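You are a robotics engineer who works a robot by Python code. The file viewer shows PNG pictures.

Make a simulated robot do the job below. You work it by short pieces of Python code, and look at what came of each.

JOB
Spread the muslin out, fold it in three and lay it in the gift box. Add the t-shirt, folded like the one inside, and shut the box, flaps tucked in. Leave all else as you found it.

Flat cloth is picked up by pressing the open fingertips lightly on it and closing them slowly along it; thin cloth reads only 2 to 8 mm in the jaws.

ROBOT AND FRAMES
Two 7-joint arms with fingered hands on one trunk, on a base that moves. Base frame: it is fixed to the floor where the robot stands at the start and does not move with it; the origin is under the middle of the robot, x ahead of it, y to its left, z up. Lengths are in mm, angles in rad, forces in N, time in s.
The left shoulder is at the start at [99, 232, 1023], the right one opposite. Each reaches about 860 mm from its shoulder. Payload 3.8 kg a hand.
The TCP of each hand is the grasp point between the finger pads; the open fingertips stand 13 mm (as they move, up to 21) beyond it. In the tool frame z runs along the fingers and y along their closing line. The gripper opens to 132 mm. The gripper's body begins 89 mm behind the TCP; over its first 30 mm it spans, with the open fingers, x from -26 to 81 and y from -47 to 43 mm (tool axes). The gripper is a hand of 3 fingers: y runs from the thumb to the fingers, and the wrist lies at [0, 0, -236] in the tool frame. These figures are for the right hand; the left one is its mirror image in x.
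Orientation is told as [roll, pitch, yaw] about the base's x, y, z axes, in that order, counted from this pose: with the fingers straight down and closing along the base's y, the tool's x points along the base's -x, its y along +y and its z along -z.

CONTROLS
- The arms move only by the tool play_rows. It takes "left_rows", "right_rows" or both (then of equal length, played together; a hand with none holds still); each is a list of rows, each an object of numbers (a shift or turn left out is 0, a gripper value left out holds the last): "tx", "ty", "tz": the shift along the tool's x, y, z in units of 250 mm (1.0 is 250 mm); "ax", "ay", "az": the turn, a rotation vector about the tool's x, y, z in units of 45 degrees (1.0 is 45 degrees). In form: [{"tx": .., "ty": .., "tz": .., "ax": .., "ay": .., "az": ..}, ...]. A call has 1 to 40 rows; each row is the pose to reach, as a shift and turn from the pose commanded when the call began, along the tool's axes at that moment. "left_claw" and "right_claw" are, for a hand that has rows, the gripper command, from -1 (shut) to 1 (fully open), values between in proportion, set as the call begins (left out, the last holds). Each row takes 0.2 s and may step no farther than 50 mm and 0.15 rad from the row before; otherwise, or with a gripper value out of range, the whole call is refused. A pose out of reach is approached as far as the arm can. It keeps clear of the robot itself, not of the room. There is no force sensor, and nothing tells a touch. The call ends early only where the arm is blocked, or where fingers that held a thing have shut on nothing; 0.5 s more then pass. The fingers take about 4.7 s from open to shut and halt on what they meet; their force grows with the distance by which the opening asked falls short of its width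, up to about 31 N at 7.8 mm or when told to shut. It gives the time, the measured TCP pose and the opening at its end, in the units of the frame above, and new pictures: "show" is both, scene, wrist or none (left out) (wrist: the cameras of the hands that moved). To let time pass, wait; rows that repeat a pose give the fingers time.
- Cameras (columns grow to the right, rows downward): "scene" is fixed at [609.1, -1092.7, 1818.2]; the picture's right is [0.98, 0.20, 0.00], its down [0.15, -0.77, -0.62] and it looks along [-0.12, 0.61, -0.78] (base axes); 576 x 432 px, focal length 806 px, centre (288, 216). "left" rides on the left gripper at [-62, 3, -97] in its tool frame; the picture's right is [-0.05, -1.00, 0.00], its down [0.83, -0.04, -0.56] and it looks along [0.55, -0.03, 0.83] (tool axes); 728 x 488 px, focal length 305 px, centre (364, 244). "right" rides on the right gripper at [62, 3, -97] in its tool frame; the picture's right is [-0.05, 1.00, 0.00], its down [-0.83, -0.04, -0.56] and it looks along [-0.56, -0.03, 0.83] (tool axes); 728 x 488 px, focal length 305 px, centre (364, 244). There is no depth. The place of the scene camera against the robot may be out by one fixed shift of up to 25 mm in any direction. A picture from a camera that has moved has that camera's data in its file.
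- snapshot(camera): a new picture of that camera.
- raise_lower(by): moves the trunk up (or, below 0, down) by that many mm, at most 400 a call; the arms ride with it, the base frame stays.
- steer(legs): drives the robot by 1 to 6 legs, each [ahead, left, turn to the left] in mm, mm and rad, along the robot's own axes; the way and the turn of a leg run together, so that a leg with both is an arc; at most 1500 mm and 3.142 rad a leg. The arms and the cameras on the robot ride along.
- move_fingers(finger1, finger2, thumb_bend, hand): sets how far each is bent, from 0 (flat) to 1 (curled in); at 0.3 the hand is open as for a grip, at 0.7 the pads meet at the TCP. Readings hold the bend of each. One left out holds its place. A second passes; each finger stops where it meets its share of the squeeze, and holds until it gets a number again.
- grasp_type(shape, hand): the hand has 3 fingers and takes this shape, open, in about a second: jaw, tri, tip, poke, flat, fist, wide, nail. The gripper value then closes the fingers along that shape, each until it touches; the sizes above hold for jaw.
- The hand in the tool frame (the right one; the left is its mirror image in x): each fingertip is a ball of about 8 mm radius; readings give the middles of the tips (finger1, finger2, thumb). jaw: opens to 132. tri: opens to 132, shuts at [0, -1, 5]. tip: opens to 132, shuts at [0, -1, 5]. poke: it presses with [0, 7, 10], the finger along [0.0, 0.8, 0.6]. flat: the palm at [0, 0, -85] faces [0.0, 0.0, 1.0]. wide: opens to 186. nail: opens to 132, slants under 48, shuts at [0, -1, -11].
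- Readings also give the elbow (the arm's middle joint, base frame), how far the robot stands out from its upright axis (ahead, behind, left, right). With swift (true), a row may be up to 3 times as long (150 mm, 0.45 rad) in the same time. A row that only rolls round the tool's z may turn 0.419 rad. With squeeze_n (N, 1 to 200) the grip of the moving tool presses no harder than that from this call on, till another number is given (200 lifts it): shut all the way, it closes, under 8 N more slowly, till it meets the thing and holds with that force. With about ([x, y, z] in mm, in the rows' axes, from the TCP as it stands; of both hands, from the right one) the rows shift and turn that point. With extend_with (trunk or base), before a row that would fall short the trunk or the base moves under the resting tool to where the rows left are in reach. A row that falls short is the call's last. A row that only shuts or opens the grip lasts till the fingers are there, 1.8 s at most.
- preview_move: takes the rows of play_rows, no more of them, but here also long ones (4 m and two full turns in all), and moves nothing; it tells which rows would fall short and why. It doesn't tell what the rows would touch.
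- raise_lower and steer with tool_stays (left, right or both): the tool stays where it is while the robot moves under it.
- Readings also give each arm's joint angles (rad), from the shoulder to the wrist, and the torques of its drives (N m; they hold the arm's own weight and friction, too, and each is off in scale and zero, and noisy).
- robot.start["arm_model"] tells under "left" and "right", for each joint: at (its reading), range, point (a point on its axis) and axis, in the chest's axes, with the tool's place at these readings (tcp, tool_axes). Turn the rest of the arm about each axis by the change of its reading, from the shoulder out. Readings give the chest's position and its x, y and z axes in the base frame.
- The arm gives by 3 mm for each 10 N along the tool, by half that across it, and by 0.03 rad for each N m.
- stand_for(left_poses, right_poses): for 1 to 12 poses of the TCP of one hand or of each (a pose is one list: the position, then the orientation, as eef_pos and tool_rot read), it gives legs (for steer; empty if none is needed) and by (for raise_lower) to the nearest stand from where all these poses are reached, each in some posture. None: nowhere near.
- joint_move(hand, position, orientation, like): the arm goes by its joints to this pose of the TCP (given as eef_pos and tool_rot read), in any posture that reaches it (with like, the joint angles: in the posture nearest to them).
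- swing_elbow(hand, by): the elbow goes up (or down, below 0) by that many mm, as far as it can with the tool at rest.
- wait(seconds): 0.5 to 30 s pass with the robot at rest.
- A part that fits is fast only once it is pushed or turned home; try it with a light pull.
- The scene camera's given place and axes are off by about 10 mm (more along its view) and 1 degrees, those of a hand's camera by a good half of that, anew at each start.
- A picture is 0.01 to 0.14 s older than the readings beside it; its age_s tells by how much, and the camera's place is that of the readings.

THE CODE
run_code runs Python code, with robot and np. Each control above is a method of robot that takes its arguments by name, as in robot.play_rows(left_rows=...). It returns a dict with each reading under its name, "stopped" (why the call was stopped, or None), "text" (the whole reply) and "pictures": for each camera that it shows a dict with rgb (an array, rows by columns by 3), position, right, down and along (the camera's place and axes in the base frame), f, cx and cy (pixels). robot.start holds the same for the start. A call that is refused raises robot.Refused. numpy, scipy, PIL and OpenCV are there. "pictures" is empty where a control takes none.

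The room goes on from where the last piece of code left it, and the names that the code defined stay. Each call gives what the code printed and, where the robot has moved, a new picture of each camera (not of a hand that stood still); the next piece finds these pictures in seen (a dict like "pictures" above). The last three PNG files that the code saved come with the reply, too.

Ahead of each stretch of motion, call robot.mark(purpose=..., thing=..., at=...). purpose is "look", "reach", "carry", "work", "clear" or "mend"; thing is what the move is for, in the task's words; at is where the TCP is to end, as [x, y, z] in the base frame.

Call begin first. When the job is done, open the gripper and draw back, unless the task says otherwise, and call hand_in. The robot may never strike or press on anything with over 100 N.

Request:
begin()

```text
The code runs in /workdir/runs/start0.
t: 0.0
left_eef_pos: [439.6, -45.9, 999.7]
left_tool_rot: [-0.004, 0.002, 0.009]
left_finger_gap: 131.8
left_shape: jaw
left_bend: [0.3, 0.3, 0.3]
left_fingertips: [[-12.3, 73.4, 5.3], [12.6, 74.8, 5.6], [0.3, -75.1, 3.7]]
left_joint angles: [2.623, 0.691, -1.386, 1.531, -1.044, 1.682, -0.117]
left_joint torques: [12.99, 2.71, 4.35, -3.1, -0.13, -0.13, 0.27]
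left_elbow: [378.0, 243.0, 1187.1]
right_eef_pos: [291.9, -428.0, 1029.5]
right_tool_rot: [0.0, -0.005, 0.007]
right_finger_gap: 131.8
right_shape: jaw
right_bend: [0.3, 0.3, 0.3]
right_fingertips: [[11.9, 73.9, 5.9], [-11.7, 74.2, 5.4], [-0.3, -74.9, 3.1]]
right_joint angles: [-1.14, 1.616, 2.316, 1.991, -0.993, 2.007, 2.115]
right_joint torques: [0.9, -1.57, 4.6, -2.26, 0.01, -0.02, 0.0]
right_elbow: [55.1, -545.1, 1124.1]
trunk travel left (down, up): [-307.0, 175.0]
robot x, y, heading: [-2.5, 1.3, -0.004]
stands out: [520.0, 290.0, 310.0, 620.0]
chest position: [54.1, 0.1, 1007.8]
chest axes: [[0.8469, 0.0, -0.5317], [0.0, 1.0, 0.0], [0.5317, 0.0, 0.8469]]
at 0 s; pictures: scene, right, left
```

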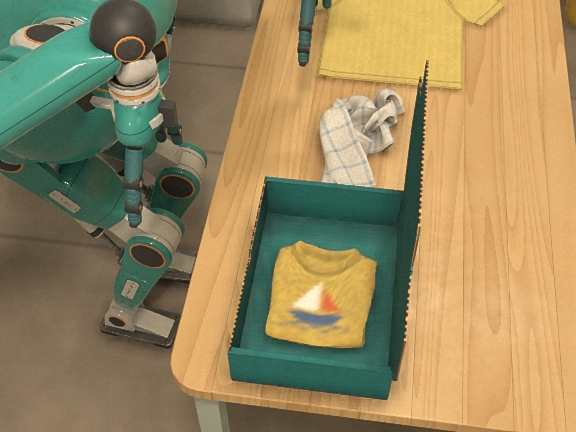

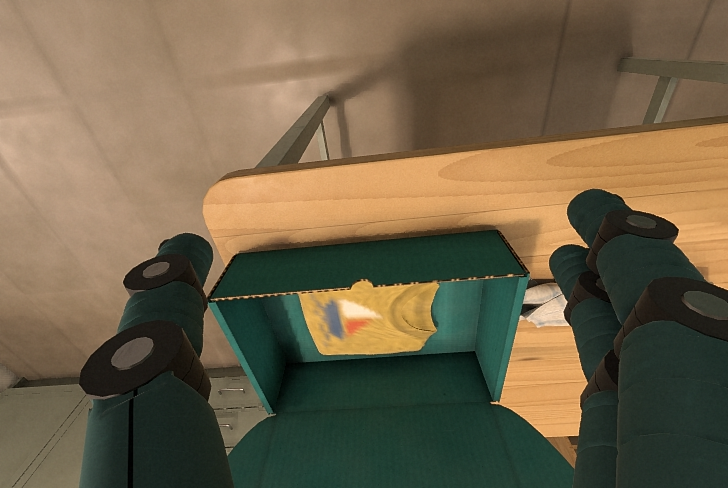

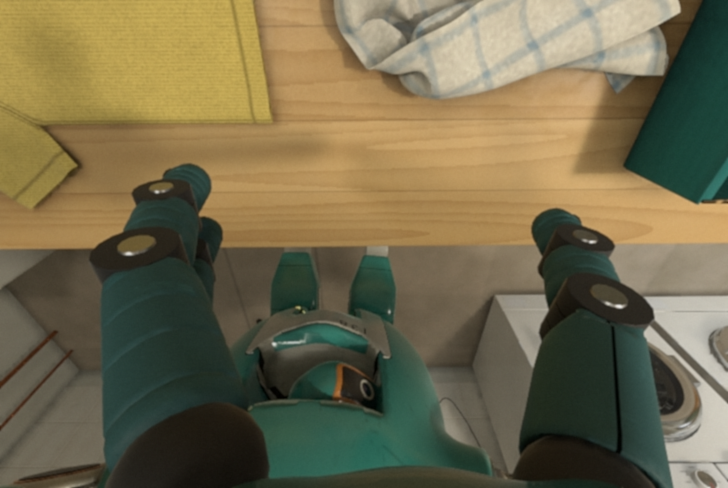

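```python
import numpy as np, cv2, json
from PIL import Image
print(robot.start.keys())
for k,v in robot.start['pictures'].items():
    print(k,{a:(b if a!='rgb' else b.shape) for a,b in v.items()})
print(robot.start['arm_model'])
def save(p,name,scale=2,crop=None):
    im=p['rgb']
    if crop: im=im[crop[1]:crop[3],crop[0]:crop[2]]
    Image.fromarray(np.asarray(im,dtype=np.uint8)).resize((im.shape[1]*scale,im.shape[0]*scale),Image.LANCZOS).save(name)
P0=robot.start['pictures']
save(P0['scene'],'s.png',3)
save(P0['right'],'r.png',2)
save(P0['left'],'l.png',2)
```

```text
dict_keys(['stopped', 'text', 't', 'left_eef_pos', 'left_tool_rot', 'left_finger_gap', 'left_shape', 'left_bend', 'left_fingertips', 'left_joint angles', 'left_joint torques', 'left_elbow', 'right_eef_pos', 'right_tool_rot', 'right_finger_gap', 'right_shape', 'right_bend', 'right_fingertips', 'right_joint angles', 'right_joint torques', 'right_elbow', 'trunk travel left (down, up)', 'robot x, y, heading', 'stands out', 'chest position', 'chest axes', 'pictures', 'arm_model'])
scene {'position': array([  609.1, -1092.7,  1818.2]), 'right': array([0.9806, 0.1958, 0.    ]), 'down': array([ 0.1535, -0.7687, -0.621 ]), 'along': array([-0.1216,  0.609 , -0.7838]), 'f': 806.1, 'cx': 288.0, 'cy': 216.0, 'age_s': 0.104, 'rgb': (432, 576, 3)}
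right {'position': array([ 229.2, -425.7, 1126.5]), 'right': array([ 4.44e-02,  9.99e-01, -5.00e-04]), 'down': array([ 0.8275, -0.0365,  0.5603]), 'along': array([ 0.5597, -0.0253, -0.8283]), 'f': 305.2, 'cx': 364.0, 'cy': 244.0, 'age_s': 0.044, 'rgb': (488, 728, 3)}
left {'position': array([ 502.2,  -42.6, 1097.5]), 'right': array([ 0.0607, -0.9982,  0.0041]), 'down': array([-0.8291, -0.0481,  0.557 ]), 'along': array([-0.5557, -0.0373, -0.8305]), 'f': 305.2, 'cx': 364.0, 'cy': 244.0, 'age_s': 0.03, 'rgb': (488, 728, 3)}
{'left': {'at': [2.62271, 0.69167, -1.38614, 1.53135, -1.04441, 1.68302, -0.11729], 'range': [[-1.15192, 2.96706], [-0.40143, 2.56563], [-2.56563, 2.56563], [0.03491, 2.51327], [-2.86234, 2.86234], [-2.00713, 2.00713], [-3.00197, 3.00197]], 'point': [[20.0, 173.9, 0.0], [30.1, 231.6, 36.4], [74.4, 244.0, 121.5], [178.7, 243.5, 323.8], [196.4, 154.5, 365.3], [205.5, -44.9, 398.6], [234.6, -45.1, 352.0]], 'axis': [[0.0, -0.9553, -0.2955], [-0.8684, -0.1466, 0.4738], [-0.4583, -0.1276, -0.8796], [0.8884, -0.0361, -0.4577], [-0.0447, 0.9854, -0.1644], [0.8414, 0.1259, 0.5255], [-0.5301, 0.0039, 0.8479]], 'slides': [False, False, False, False, False, False, False], 'tcp': [330.8, -45.8, 198.2], 'tool_axes': [[-0.8479, -0.0089, -0.5301], [-0.0055, 1.0, -0.008], [0.5301, -0.0039, -0.8479]]}, 'right': {'at': [-1.13883, 1.61705, 2.31605, 1.99072, -0.99362, 2.008, 2.11516], 'range': [[-1.15192, 2.96706], [-0.40143, 2.56563], [-2.56563, 2.56563], [0.03491, 2.51327], [-2.86234, 2.86234], [-2.00713, 2.00713], [-3.00197, 3.00197]], 'point': [[20.0, -173.9, 0.0], [1.5, -239.4, 11.3], [-20.6, -331.9, 29.3], [-61.3, -544.8, 98.6], [-22.8, -524.2, 188.2], [62.9, -428.0, 344.3], [92.5, -428.1, 297.9]], 'axis': [[0.0, -0.9553, 0.2955], [-0.4186, 0.2684, 0.8676], [-0.228, -0.9558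, 0.1856], [-0.9038, 0.2787, 0.3247], [0.4236, 0.4752, 0.7712], [-0.4424, 0.8514, -0.2817], [0.5368, -0.0002, -0.8437]], 'slides': [False, False, False, False, False, False, False], 'tcp': [189.8, -428.1, 144.9], 'tool_axes': [[-0.8437, -0.0076, -0.5368], [-0.0063, 1.0, -0.0043], [0.5368, -0.0002, -0.8437]]}}
at 0 s; pictures: s.png, r.png, l.png
```

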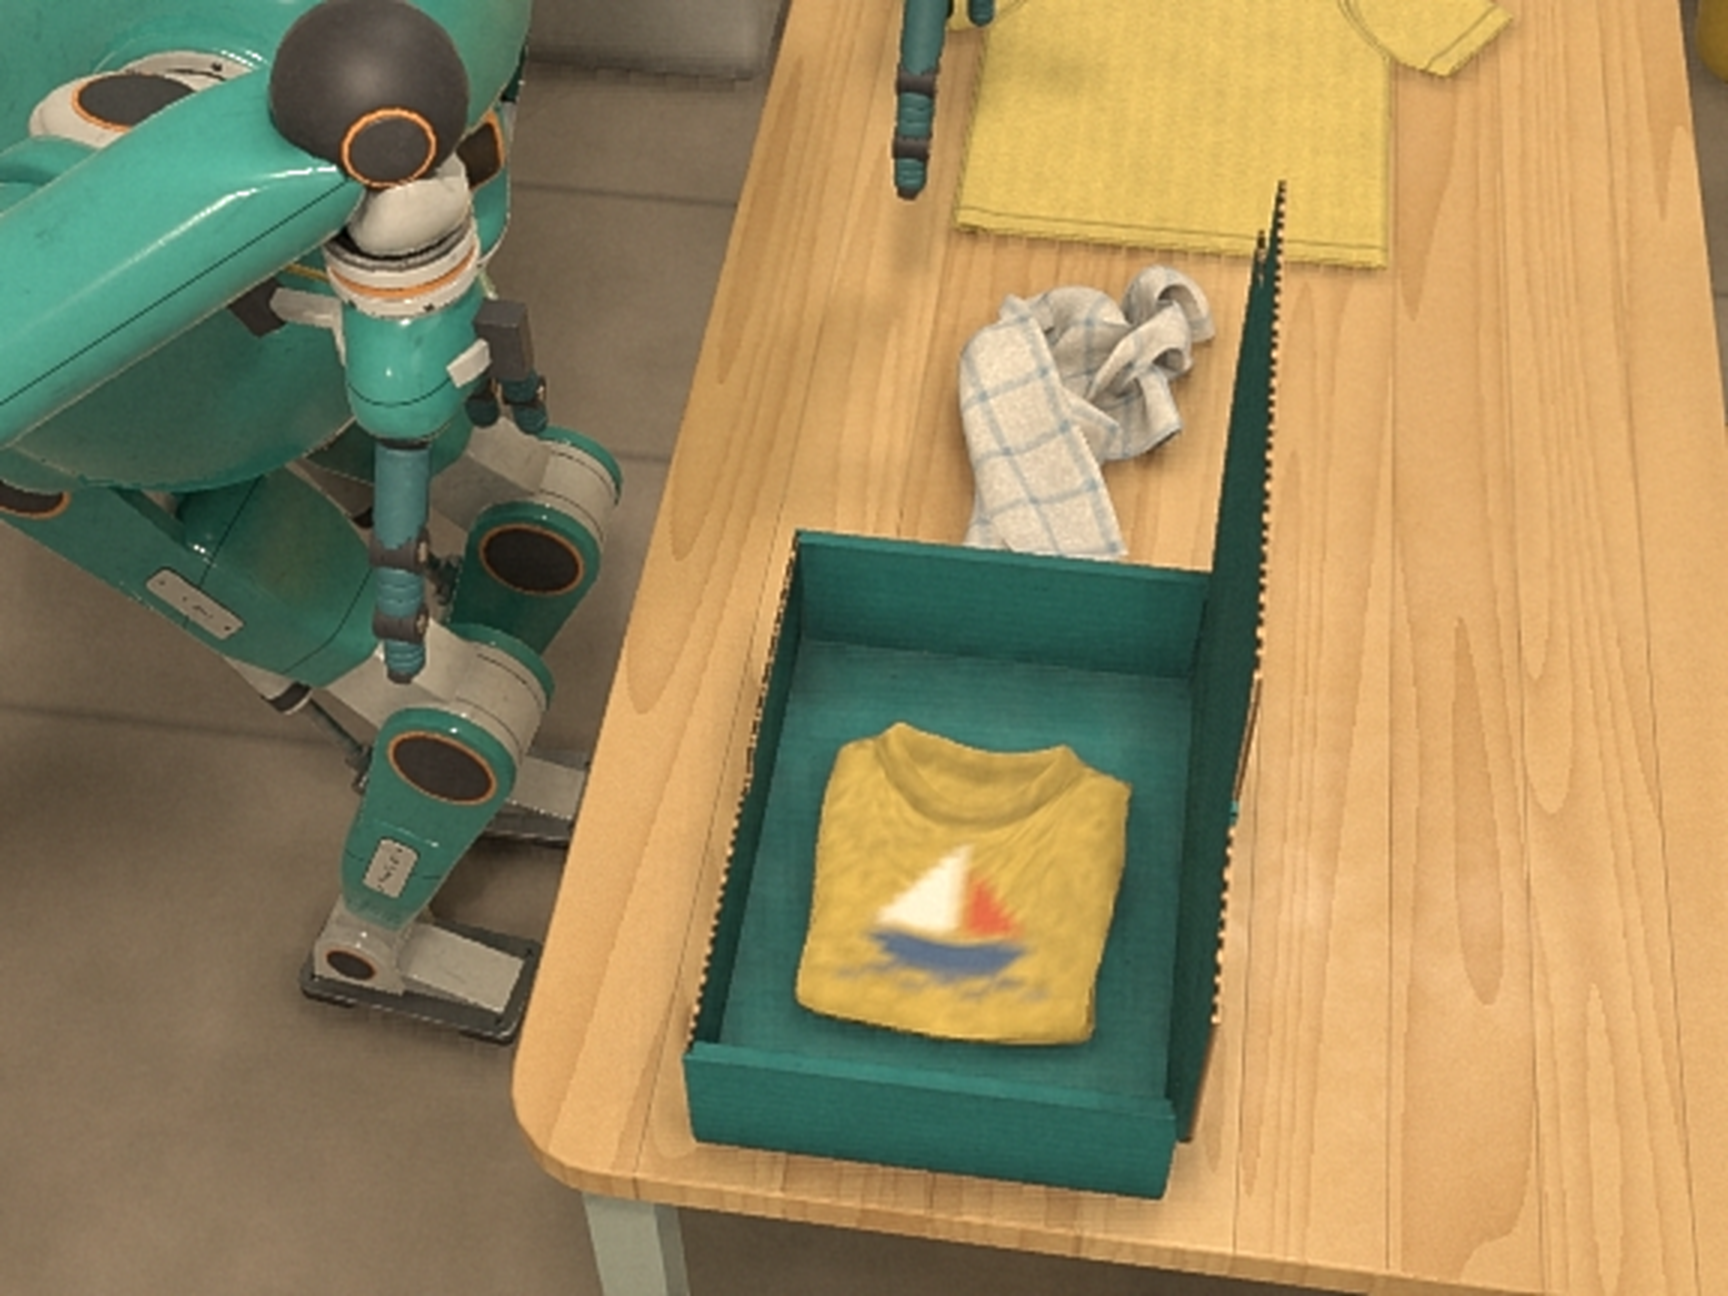

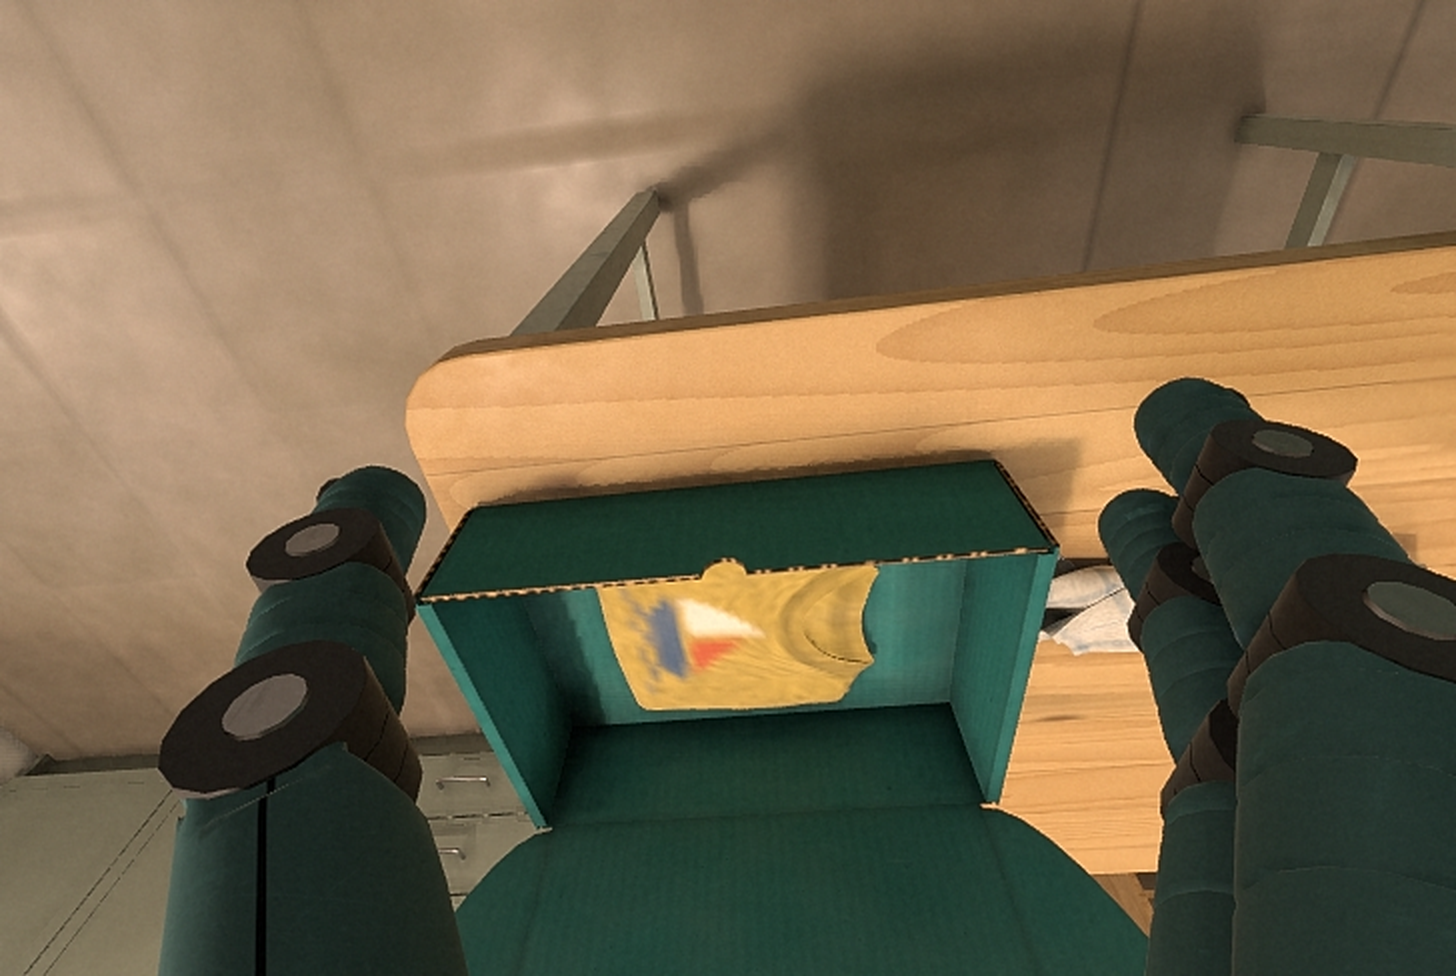

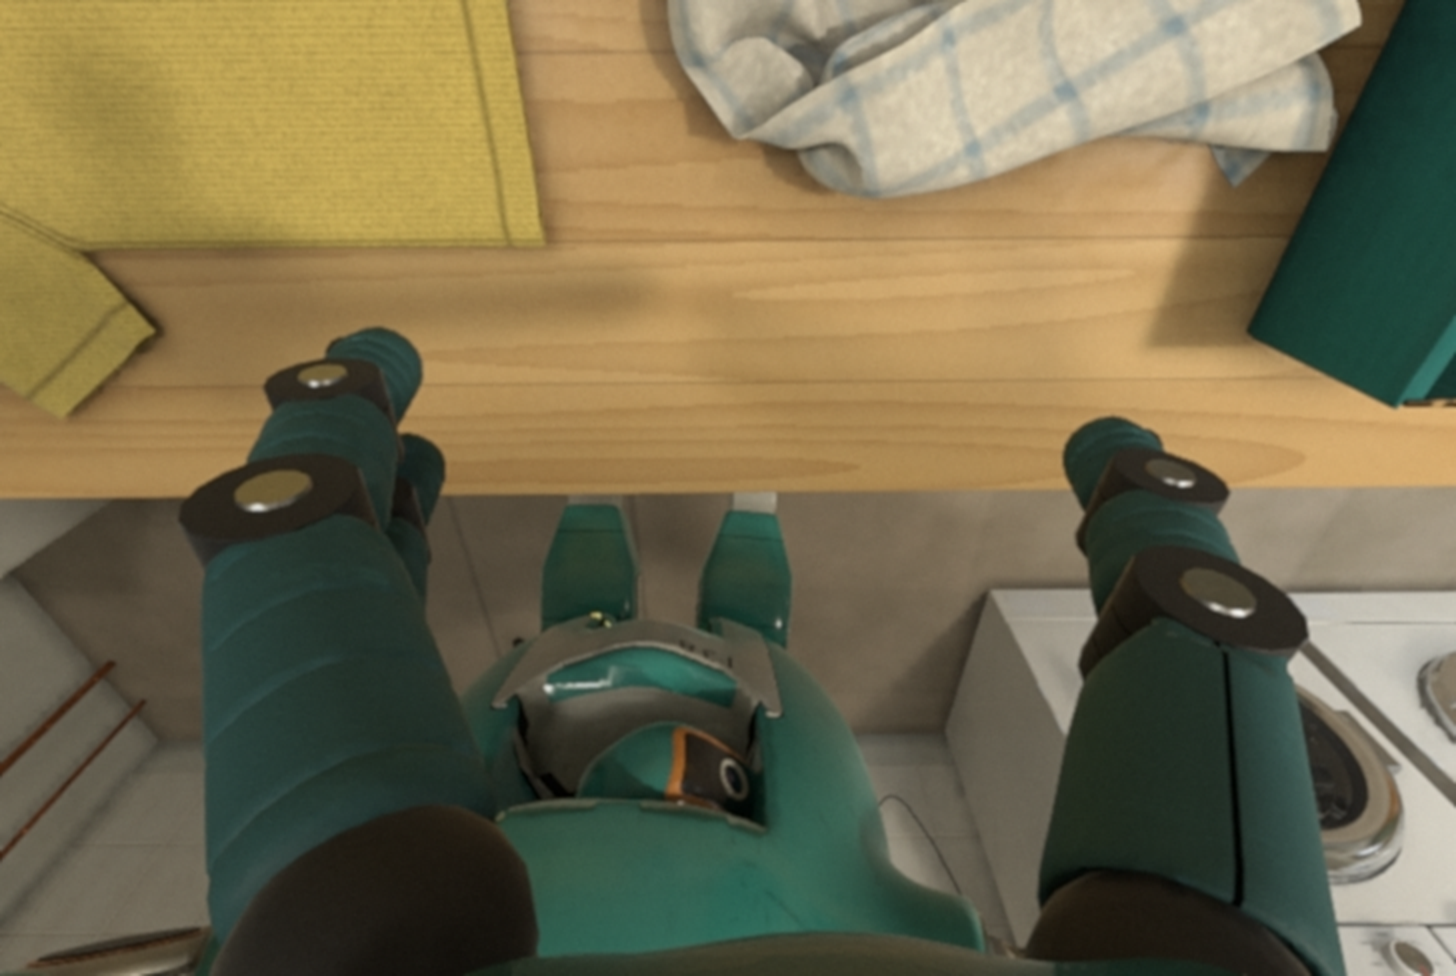

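```python
def ray(p,u,v):
    d=np.array(p['along'])+ (u-p['cx'])/p['f']*np.array(p['right'])+(v-p['cy'])/p['f']*np.array(p['down'])
    return np.array(p['position'],float), d/np.linalg.norm(d)
def tri(*obs):
    A=np.zeros((3,3));b=np.zeros(3);rs=[]
    for p,u,v in obs:
        o,d=ray(p,u,v);M=np.eye(3)-np.outer(d,d);A+=M;b+=M@o;rs.append((o,M))
    x=np.linalg.solve(A,b)
    return x.round(1),[round(float(np.linalg.norm(M@(x-o))),1) for o,M in rs]
def onz(p,u,v,z):
    o,d=ray(p,u,v);return (o+d*(z-o[2])/d[2]).round(1)
def proj(p,x):
    r=np.array(x,float)-p['position'];z=r@p['along']
    return np.array([p['cx']+p['f']*(r@p['right'])/z,p['cy']+p['f']*(r@p['down'])/z])
S,R,L=P0['scene'],P0['right'],P0['left']
print('hem',tri((S,955/3,228/3),(L,273,122.5)))
print('box NL bottom',tri((L,625,166),(R,497.5,230)))
print('box NL top',tri((S,797/3,533/3),(L,700,202.5),(R,528.5,274)),tri((L,700,202.5),(R,528.5,274)))
print('NR top',tri((S,688/3,1045/3),(R,209,300)))
print('NR bot',tri((S,693/3,1138/3),(R,236,254)))
print('FL top',tri((S,1210/3,572/3),(R,499,401.5)))
print('FR top',tri((S,1172/3,1103/3),(R,274,414)))
print('FL inner bot',tri((S,1192/3,678/3),(R,475,351)))
```

```text
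hem (array([438. ,  35. , 802.8]), [3.8, 3.8])
box NL bottom (array([ 419.7, -283.2,  829.8]), [2.6, 2.6])
box NL top (array([ 418.2, -292.1,  897.2]), [14.5, 1.2, 14.7]) (array([ 421. , -280.9,  905.8]), [1.9, 1.9])
NR top (array([ 439.9, -599.8,  897.4]), [7.5, 7.5])
NR bot (array([ 439.5, -601.7,  815.5]), [9.1, 9.1])
FL top (array([ 626.7, -280.1,  902.8]), [15.7, 15.7])
FR top (array([ 648.9, -580.6,  901.9]), [14.3, 14.3])
FL inner bot (array([ 628.4, -286.8,  823.9]), [15.4, 15.4])
at 0 s; pictures: none, as the robot has not moved
```

```python
from scipy.spatial.transform import Rotation as Rot
from scipy.optimize import least_squares
R0=np.diag([-1.,1,-1])
def Rm(rpy): return Rot.from_euler('xyz',rpy).as_matrix()@R0
def rpy_of(M): return Rot.from_matrix(M@R0.T).as_euler('xyz')
st=robot.start
def tips(st,h):
    return np.array(st[h+'_eef_pos'])+(Rm(st[h+'_tool_rot'])@np.array(st[h+'_fingertips']).T).T
for h in ('left','right'):
    for t in tips(st,h): print(h,t.round(1),proj(S,t)*3,proj(P0[h],t)*2)
save(S,'s1.png',8,(110,180,170,240))
save(S,'s2.png',6,(280,0,440,200))
```

```text
left [451.2  27.6 994.1] [979.84079691 -22.57135688] [325.55092728 385.612844  ]
left [426.3  28.8 993.8] [936.1973867 -28.7885399] [357.39489394 496.44008571]
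left [ 440.  -121.   996.3] [910.9725077  142.80018351] [1100.01054698  482.97535508]
right [ 279.5 -354.2 1023.5] [475.85035372 376.7511428 ] [1131.14756058  385.94170379]
right [ 303.1 -353.7 1024.2] [525.39921194 382.2781894 ] [1097.44360894  493.83815287]
right [ 292.7 -502.9 1026.4] [401.51263232 623.68851771] [351.66920279 484.51106234]
at 0 s; pictures: s1.png, s2.png
```

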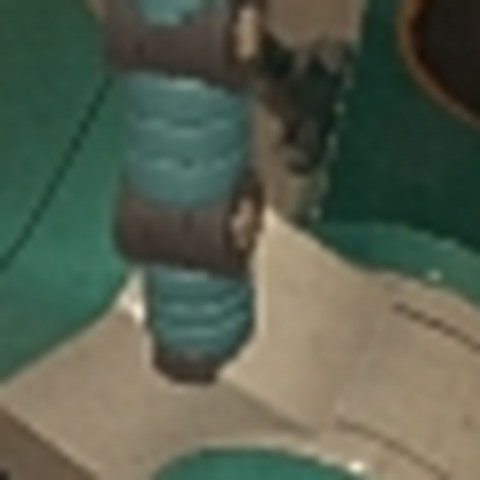

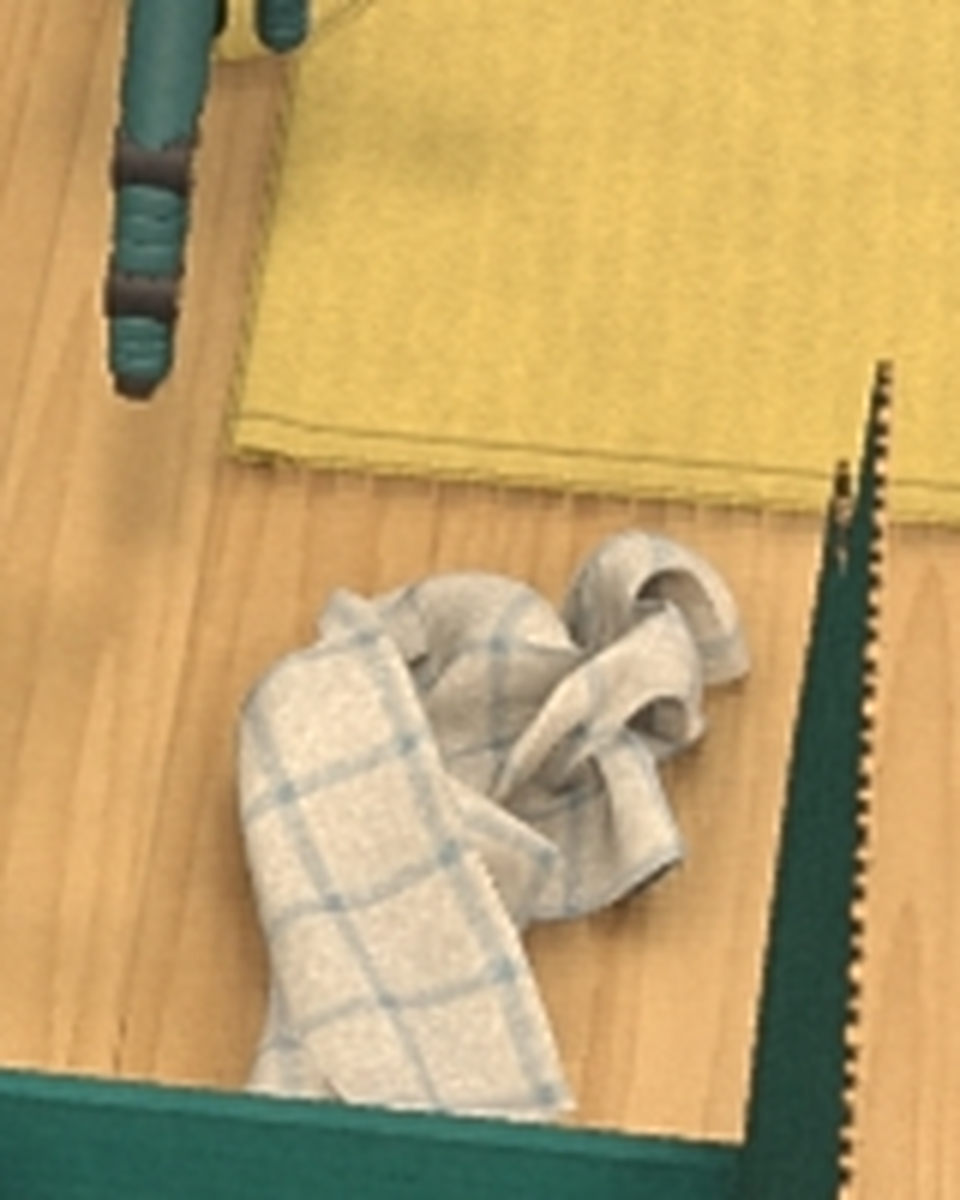

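```python
def zoom(p,crop,scale,name=None,grid=20,gamma=1.0,marks=()):
    im=np.asarray(p['rgb'] if isinstance(p,dict) else p)
    x0,y0,x1,y1=crop
    im=im[y0:y1,x0:x1].astype(np.float32)
    im=(255*(im/255)**gamma).astype(np.uint8)
    im=cv2.resize(im,None,fx=scale,fy=scale,interpolation=cv2.INTER_CUBIC)
    if grid:
        for x in range((x0//grid+1)*grid,x1,grid):
            X=int((x-x0)*scale);cv2.line(im,(X,0),(X,8),(255,0,0),1);cv2.putText(im,str(x),(X-12,20),0,0.4,(255,0,0),1)
            for y in range((y0//grid+1)*grid,y1,grid):
                cv2.circle(im,(X,int((y-y0)*scale)),1,(255,0,0),-1)
        for y in range((y0//grid+1)*grid,y1,grid):
            Y=int((y-y0)*scale);cv2.line(im,(0,Y),(8,Y),(255,0,0),1);cv2.putText(im,str(y),(10,Y+4),0,0.4,(255,0,0),1)
    for m in marks:
        cv2.drawMarker(im,(int((m[0]-x0)*scale),int((m[1]-y0)*scale)),(255,0,255),cv2.MARKER_CROSS,12,1)
    if name: Image.fromarray(im).save(name)
    return im
a=zoom(L,(120,140,260,290),5,gamma=.6);b=zoom(L,(500,140,640,290),5,gamma=.6)
Image.fromarray(np.hstack([a,b])).save('a.png')
a=zoom(R,(110,170,250,320),5,gamma=.6);b=zoom(R,(520,170,660,320),5,gamma=.6)
Image.fromarray(np.hstack([a,b])).save('b.png')
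zoom(R,(200,210,560,488),4,'c.png',gamma=.6)
```

```text
at 0 s; pictures: a.png, b.png, c.png
```

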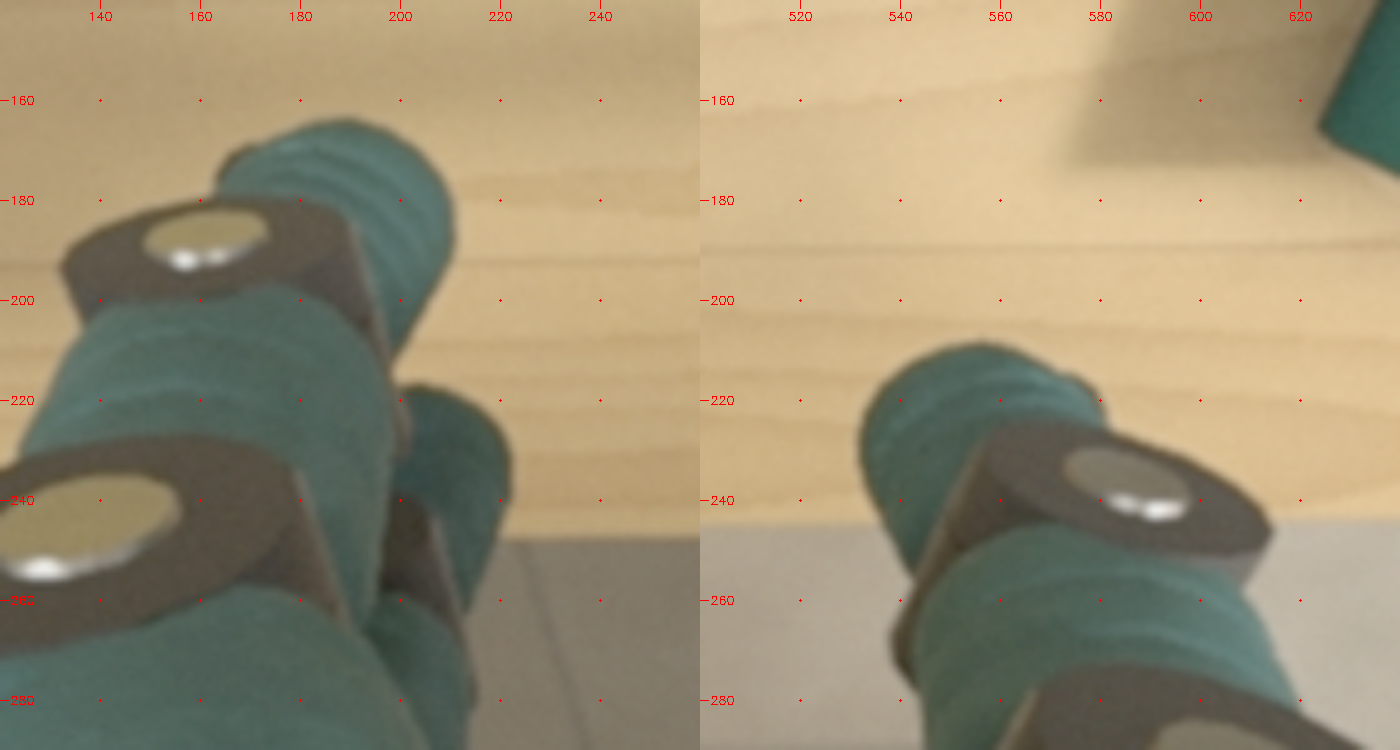

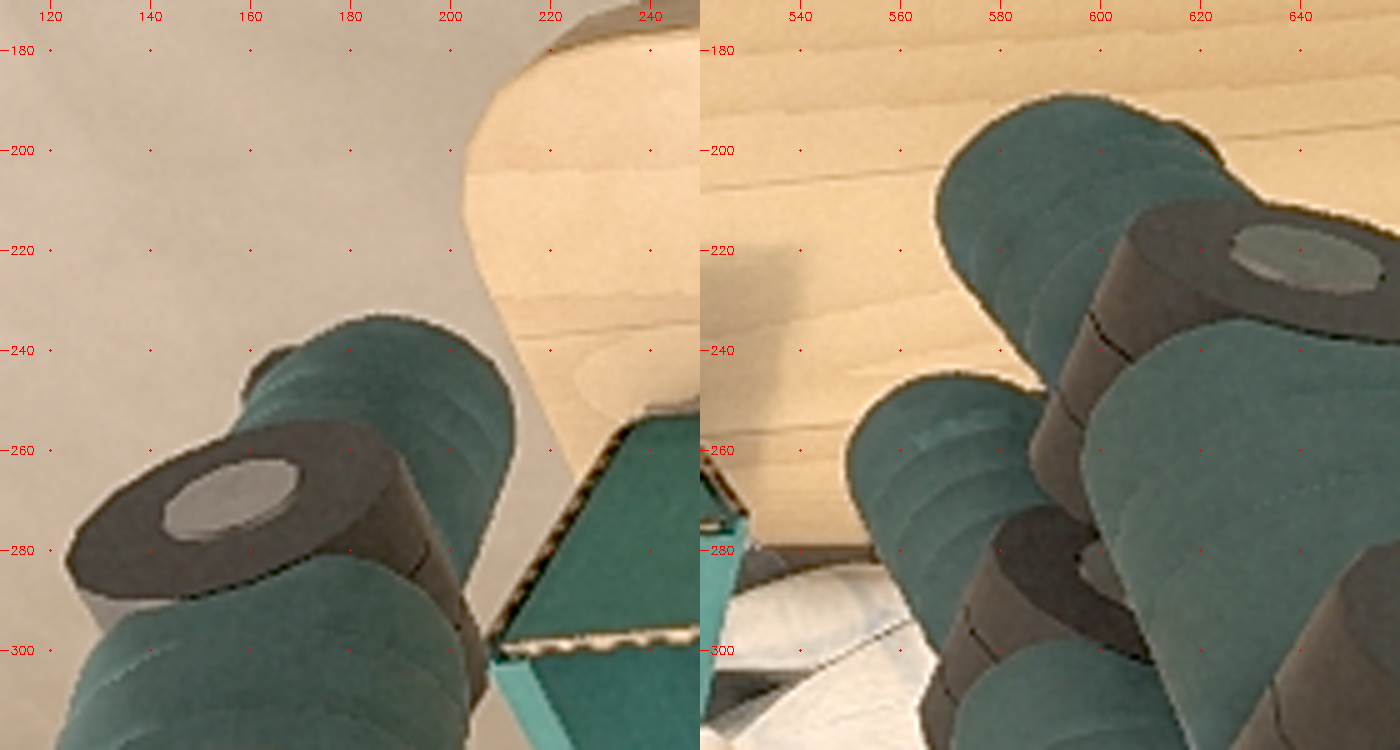

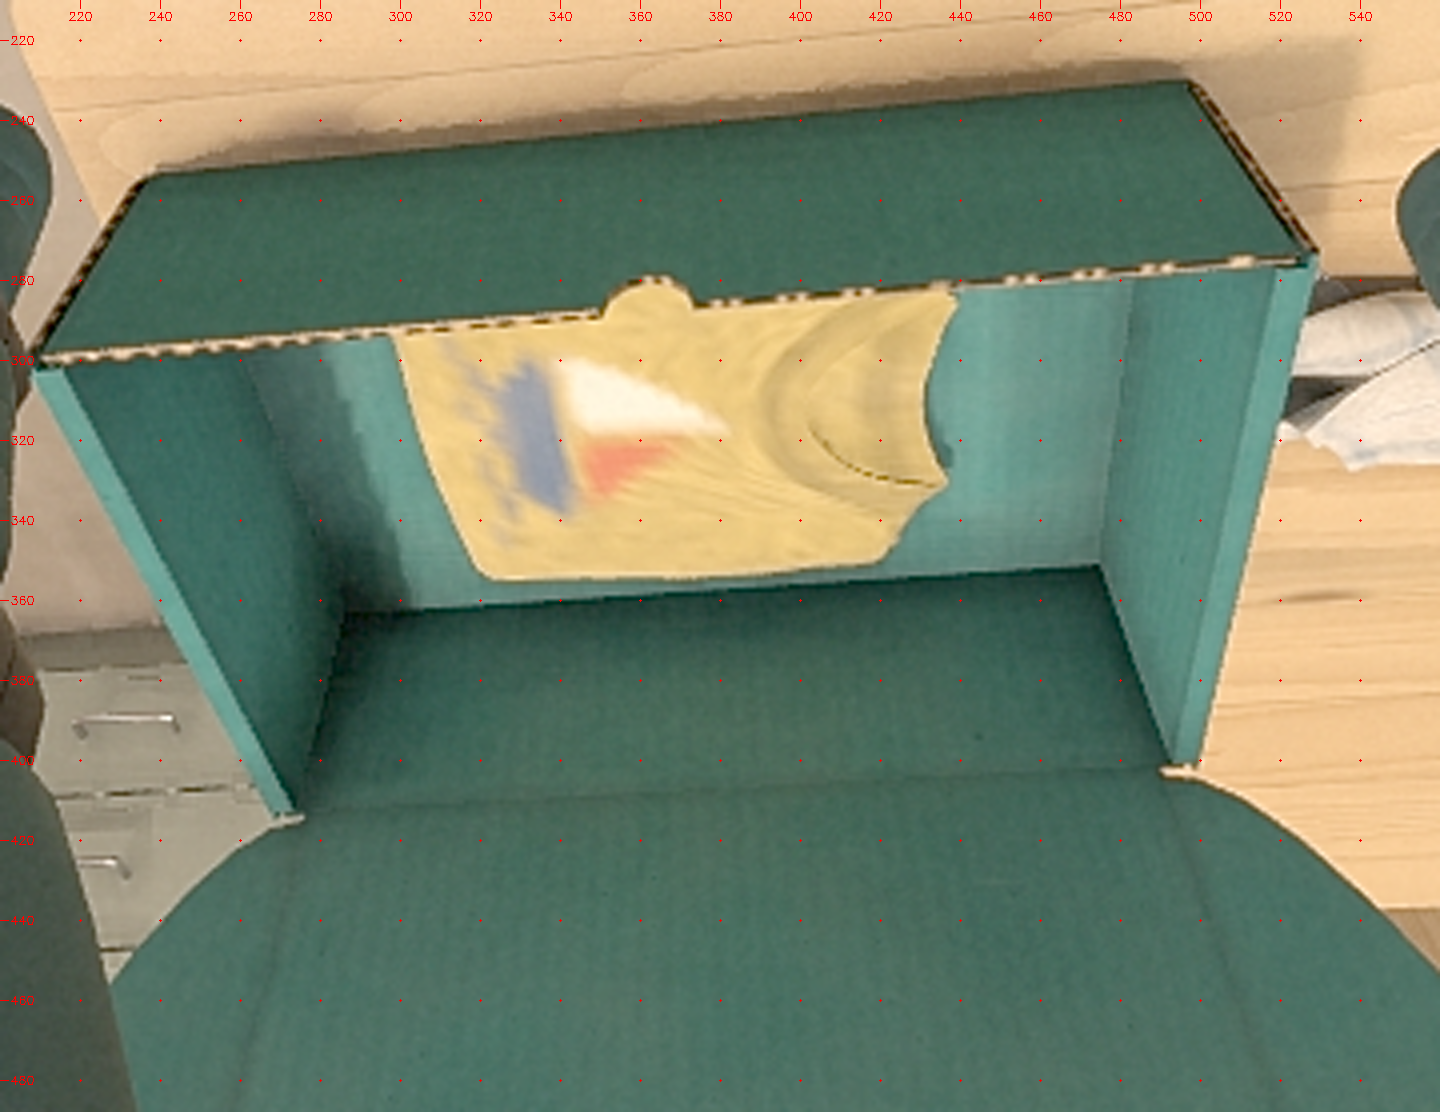

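```python
CAL={'scene':np.zeros(6),'left':np.zeros(6),'right':np.zeros(6)}
def corr(p,cam,c=None):
    c=CAL[cam] if c is None else c
    M=np.array([p['right'],p['down'],p['along']],float).T
    U,_,V=np.linalg.svd(M);M=U@V
    q=dict(p);q['position']=np.array(p['position'],float)+M@c[:3]
    M2=M@Rot.from_rotvec(c[3:]).as_matrix()
    q['right'],q['down'],q['along']=M2[:,0],M2[:,1],M2[:,2]
    return q
tl,tr_=tips(st,'left'),tips(st,'right')
KN=[ # cam,pic,uv,xyz,sigma
 ('left',L,(188,186),tl[0],3),('left',L,(203,235),tl[1],3),('left',L,(556,231),tl[2],3),
 ('right',R,(596,215),tr_[0],3),('right',R,(573,266),tr_[1],3),('right',R,(186,258),tr_[2],3),
 ('scene',S,(134.4,221.6),tr_[2],2),('scene',S,(303,60.8),tl[2],2),('scene',S,(327,3.7),tl[0],2),('scene',S,(161,137),tr_[0],2.5),('scene',S,(177,139),tr_[1],2.5)]
PT={ # name: (obs, height over table or None)
 'hem':([('scene',S,(318.3,75.7)),('left',L,(273,122.5))],1.5),
 'NLb':([('left',L,(624.5,166)),('right',R,(497.5,230))],0),
 'NLt':([('scene',S,(265.7,177.5)),('left',L,(700,202.5)),('right',R,(529,274))],'H'),
 'NRt':([('scene',S,(228.5,350)),('right',R,(208,301))],'H'),
 'NRb':([('scene',S,(231,379.3)),('right',R,(236,254))],0),
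 'FLt':([('scene',S,(403.3,191.5)),('right',R,(499,401.5))],'H'),
 'FRt':([('scene',S,(391,372)),('right',R,(269,414))],'H'),
 'FLi':([('scene',S,(397.3,226)),('right',R,(475,351))],3),
 'sail':([('scene',S,(322.5,281.5)),('right',R,(383,318))],None),
 'sail2':([('scene',S,(291.5,307.5)),('right',R,(340,299))],None),
 'collar':([('scene',S,(355,248.5)),('right',R,(437,330.5))],None),
}
def bundle(verbose=True):
    global CAL,ZT,PTS,HB
    names=list(PT)
    x0=np.concatenate([CAL['scene'],CAL['left'],CAL['right'],[820,80]]+[tri(*[(corr(p,c),*uv) for c,p,uv in PT[n][0]])[0] for n in names])
    def f(x):
        C={'scene':x[:6],'left':x[6:12],'right':x[12:18]};zt,H=x[18:20];r=[]
        r+=list(C['scene'][:3]/18)+list(C['scene'][3:]/0.015)
        for h in('left','right'): r+=list(C[h][:3]/6)+list(C[h][3:]/0.01)
        for c,p,uv,X,s in KN: r+=list((proj(corr(p,c,C[c]),X)-uv)/s)
        for i,n in enumerate(names):
            X=x[20+3*i:23+3*i]
            for c,p,uv in PT[n][0]: r+=list((proj(corr(p,c,C[c]),X)-uv)/1.5)
            h=PT[n][1]
            if h is not None: r.append((X[2]-zt-(H if h=='H' else h))/1.0)
        return np.array(r)
    s=least_squares(f,x0,loss='soft_l1',f_scale=1.5);x=s.x
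    CAL={'scene':x[:6],'left':x[6:12],'right':x[12:18]};ZT,HB=x[18:20]
    PTS={n:x[20+3*i:23+3*i] for i,n in enumerate(names)}
    cov=np.linalg.inv(s.jac.T@s.jac)
    if verbose:
        print('cost',s.cost,'ZT',ZT,'+-',cov[18,18]**.5,'H',HB)
        for k in CAL: print(k,CAL[k].round(3))
        for n in PTS: print(n,PTS[n].round(1))
bundle()
def top(p,z,xr=(300,1000),yr=(-700,500),s=1.2,name=None,grid=50,gamma=1.0,marks=()):
    # picture: up=+x, left=+y
    W=int((yr[1]-yr[0])*s);H=int((xr[1]-xr[0])*s)
    Y,X=np.meshgrid(yr[1]-np.arange(W)/s,xr[1]-np.arange(H)/s)
    r=np.stack([X,Y,np.full_like(X,z)],-1)-p['position'];d=r@p['along'];d[d<1]=1e-3
    u=p['cx']+p['f']*(r@p['right'])/d-.5;v=p['cy']+p['f']*(r@p['down'])/d-.5
    im=cv2.remap(np.asarray(p['rgb']),u.astype(np.float32),v.astype(np.float32),cv2.INTER_CUBIC)
    im=(255*(im/255.)**gamma).astype(np.uint8)
    if grid:
        for x in range(int(xr[0]//grid+1)*grid,int(xr[1]),grid):
            yy=int((xr[1]-x)*s);cv2.putText(im,str(x),(2,yy+4),0,0.4,(255,0,0),1)
            for y in range(int(yr[0]//grid+1)*grid,int(yr[1]),grid):
                cv2.drawMarker(im,(int((yr[1]-y)*s),yy),(255,0,0),cv2.MARKER_CROSS,5,1)
        for y in range(int(yr[0]//grid+1)*grid,int(yr[1]),grid):
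            cv2.putText(im,str(y),(int((yr[1]-y)*s)-14,12),0,0.4,(255,0,0),1)
    for m in marks: cv2.drawMarker(im,(int((yr[1]-m[1])*s),int((xr[1]-m[0])*s)),(0,0,255),cv2.MARKER_TILTED_CROSS,10,1)
    if name: Image.fromarray(im).save(name)
    return im
top(corr(S,'scene'),ZT,name='a.png');top(corr(L,'left'),ZT,name='b.png');
```

```text
cost 8.763901343686495 ZT 822.1106059393011 +- 2.733709308523909 H 79.23357712416468
scene [ 5.3160e+00 -1.5041e+01 -1.1039e+01  2.0000e-03 -4.0000e-03 -6.0000e-03]
left [-4.458e+00  4.142e+00 -5.955e+00 -4.000e-03 -1.100e-02  6.000e-03]
right [-6.141e+00 -6.609e+00  5.079e+00  4.000e-03 -5.000e-03 -0.000e+00]
hem [436.5  39.1 823.7]
NLb [ 412.7 -290.4  822. ]
NLt [ 413.1 -290.1  900.9]
NRt [ 432.1 -595.2  901.5]
NRb [ 432.  -596.1  822.2]
FLt [ 625.1 -275.8  901.4]
FRt [ 644.8 -582.5  901.5]
FLi [ 624.5 -284.   825.1]
sail [ 528.7 -422.6  841.3]
sail2 [ 492.9 -475.8  840.8]
collar [ 566.1 -347.5  833.1]
at 0 s; pictures: a.png, b.png
```

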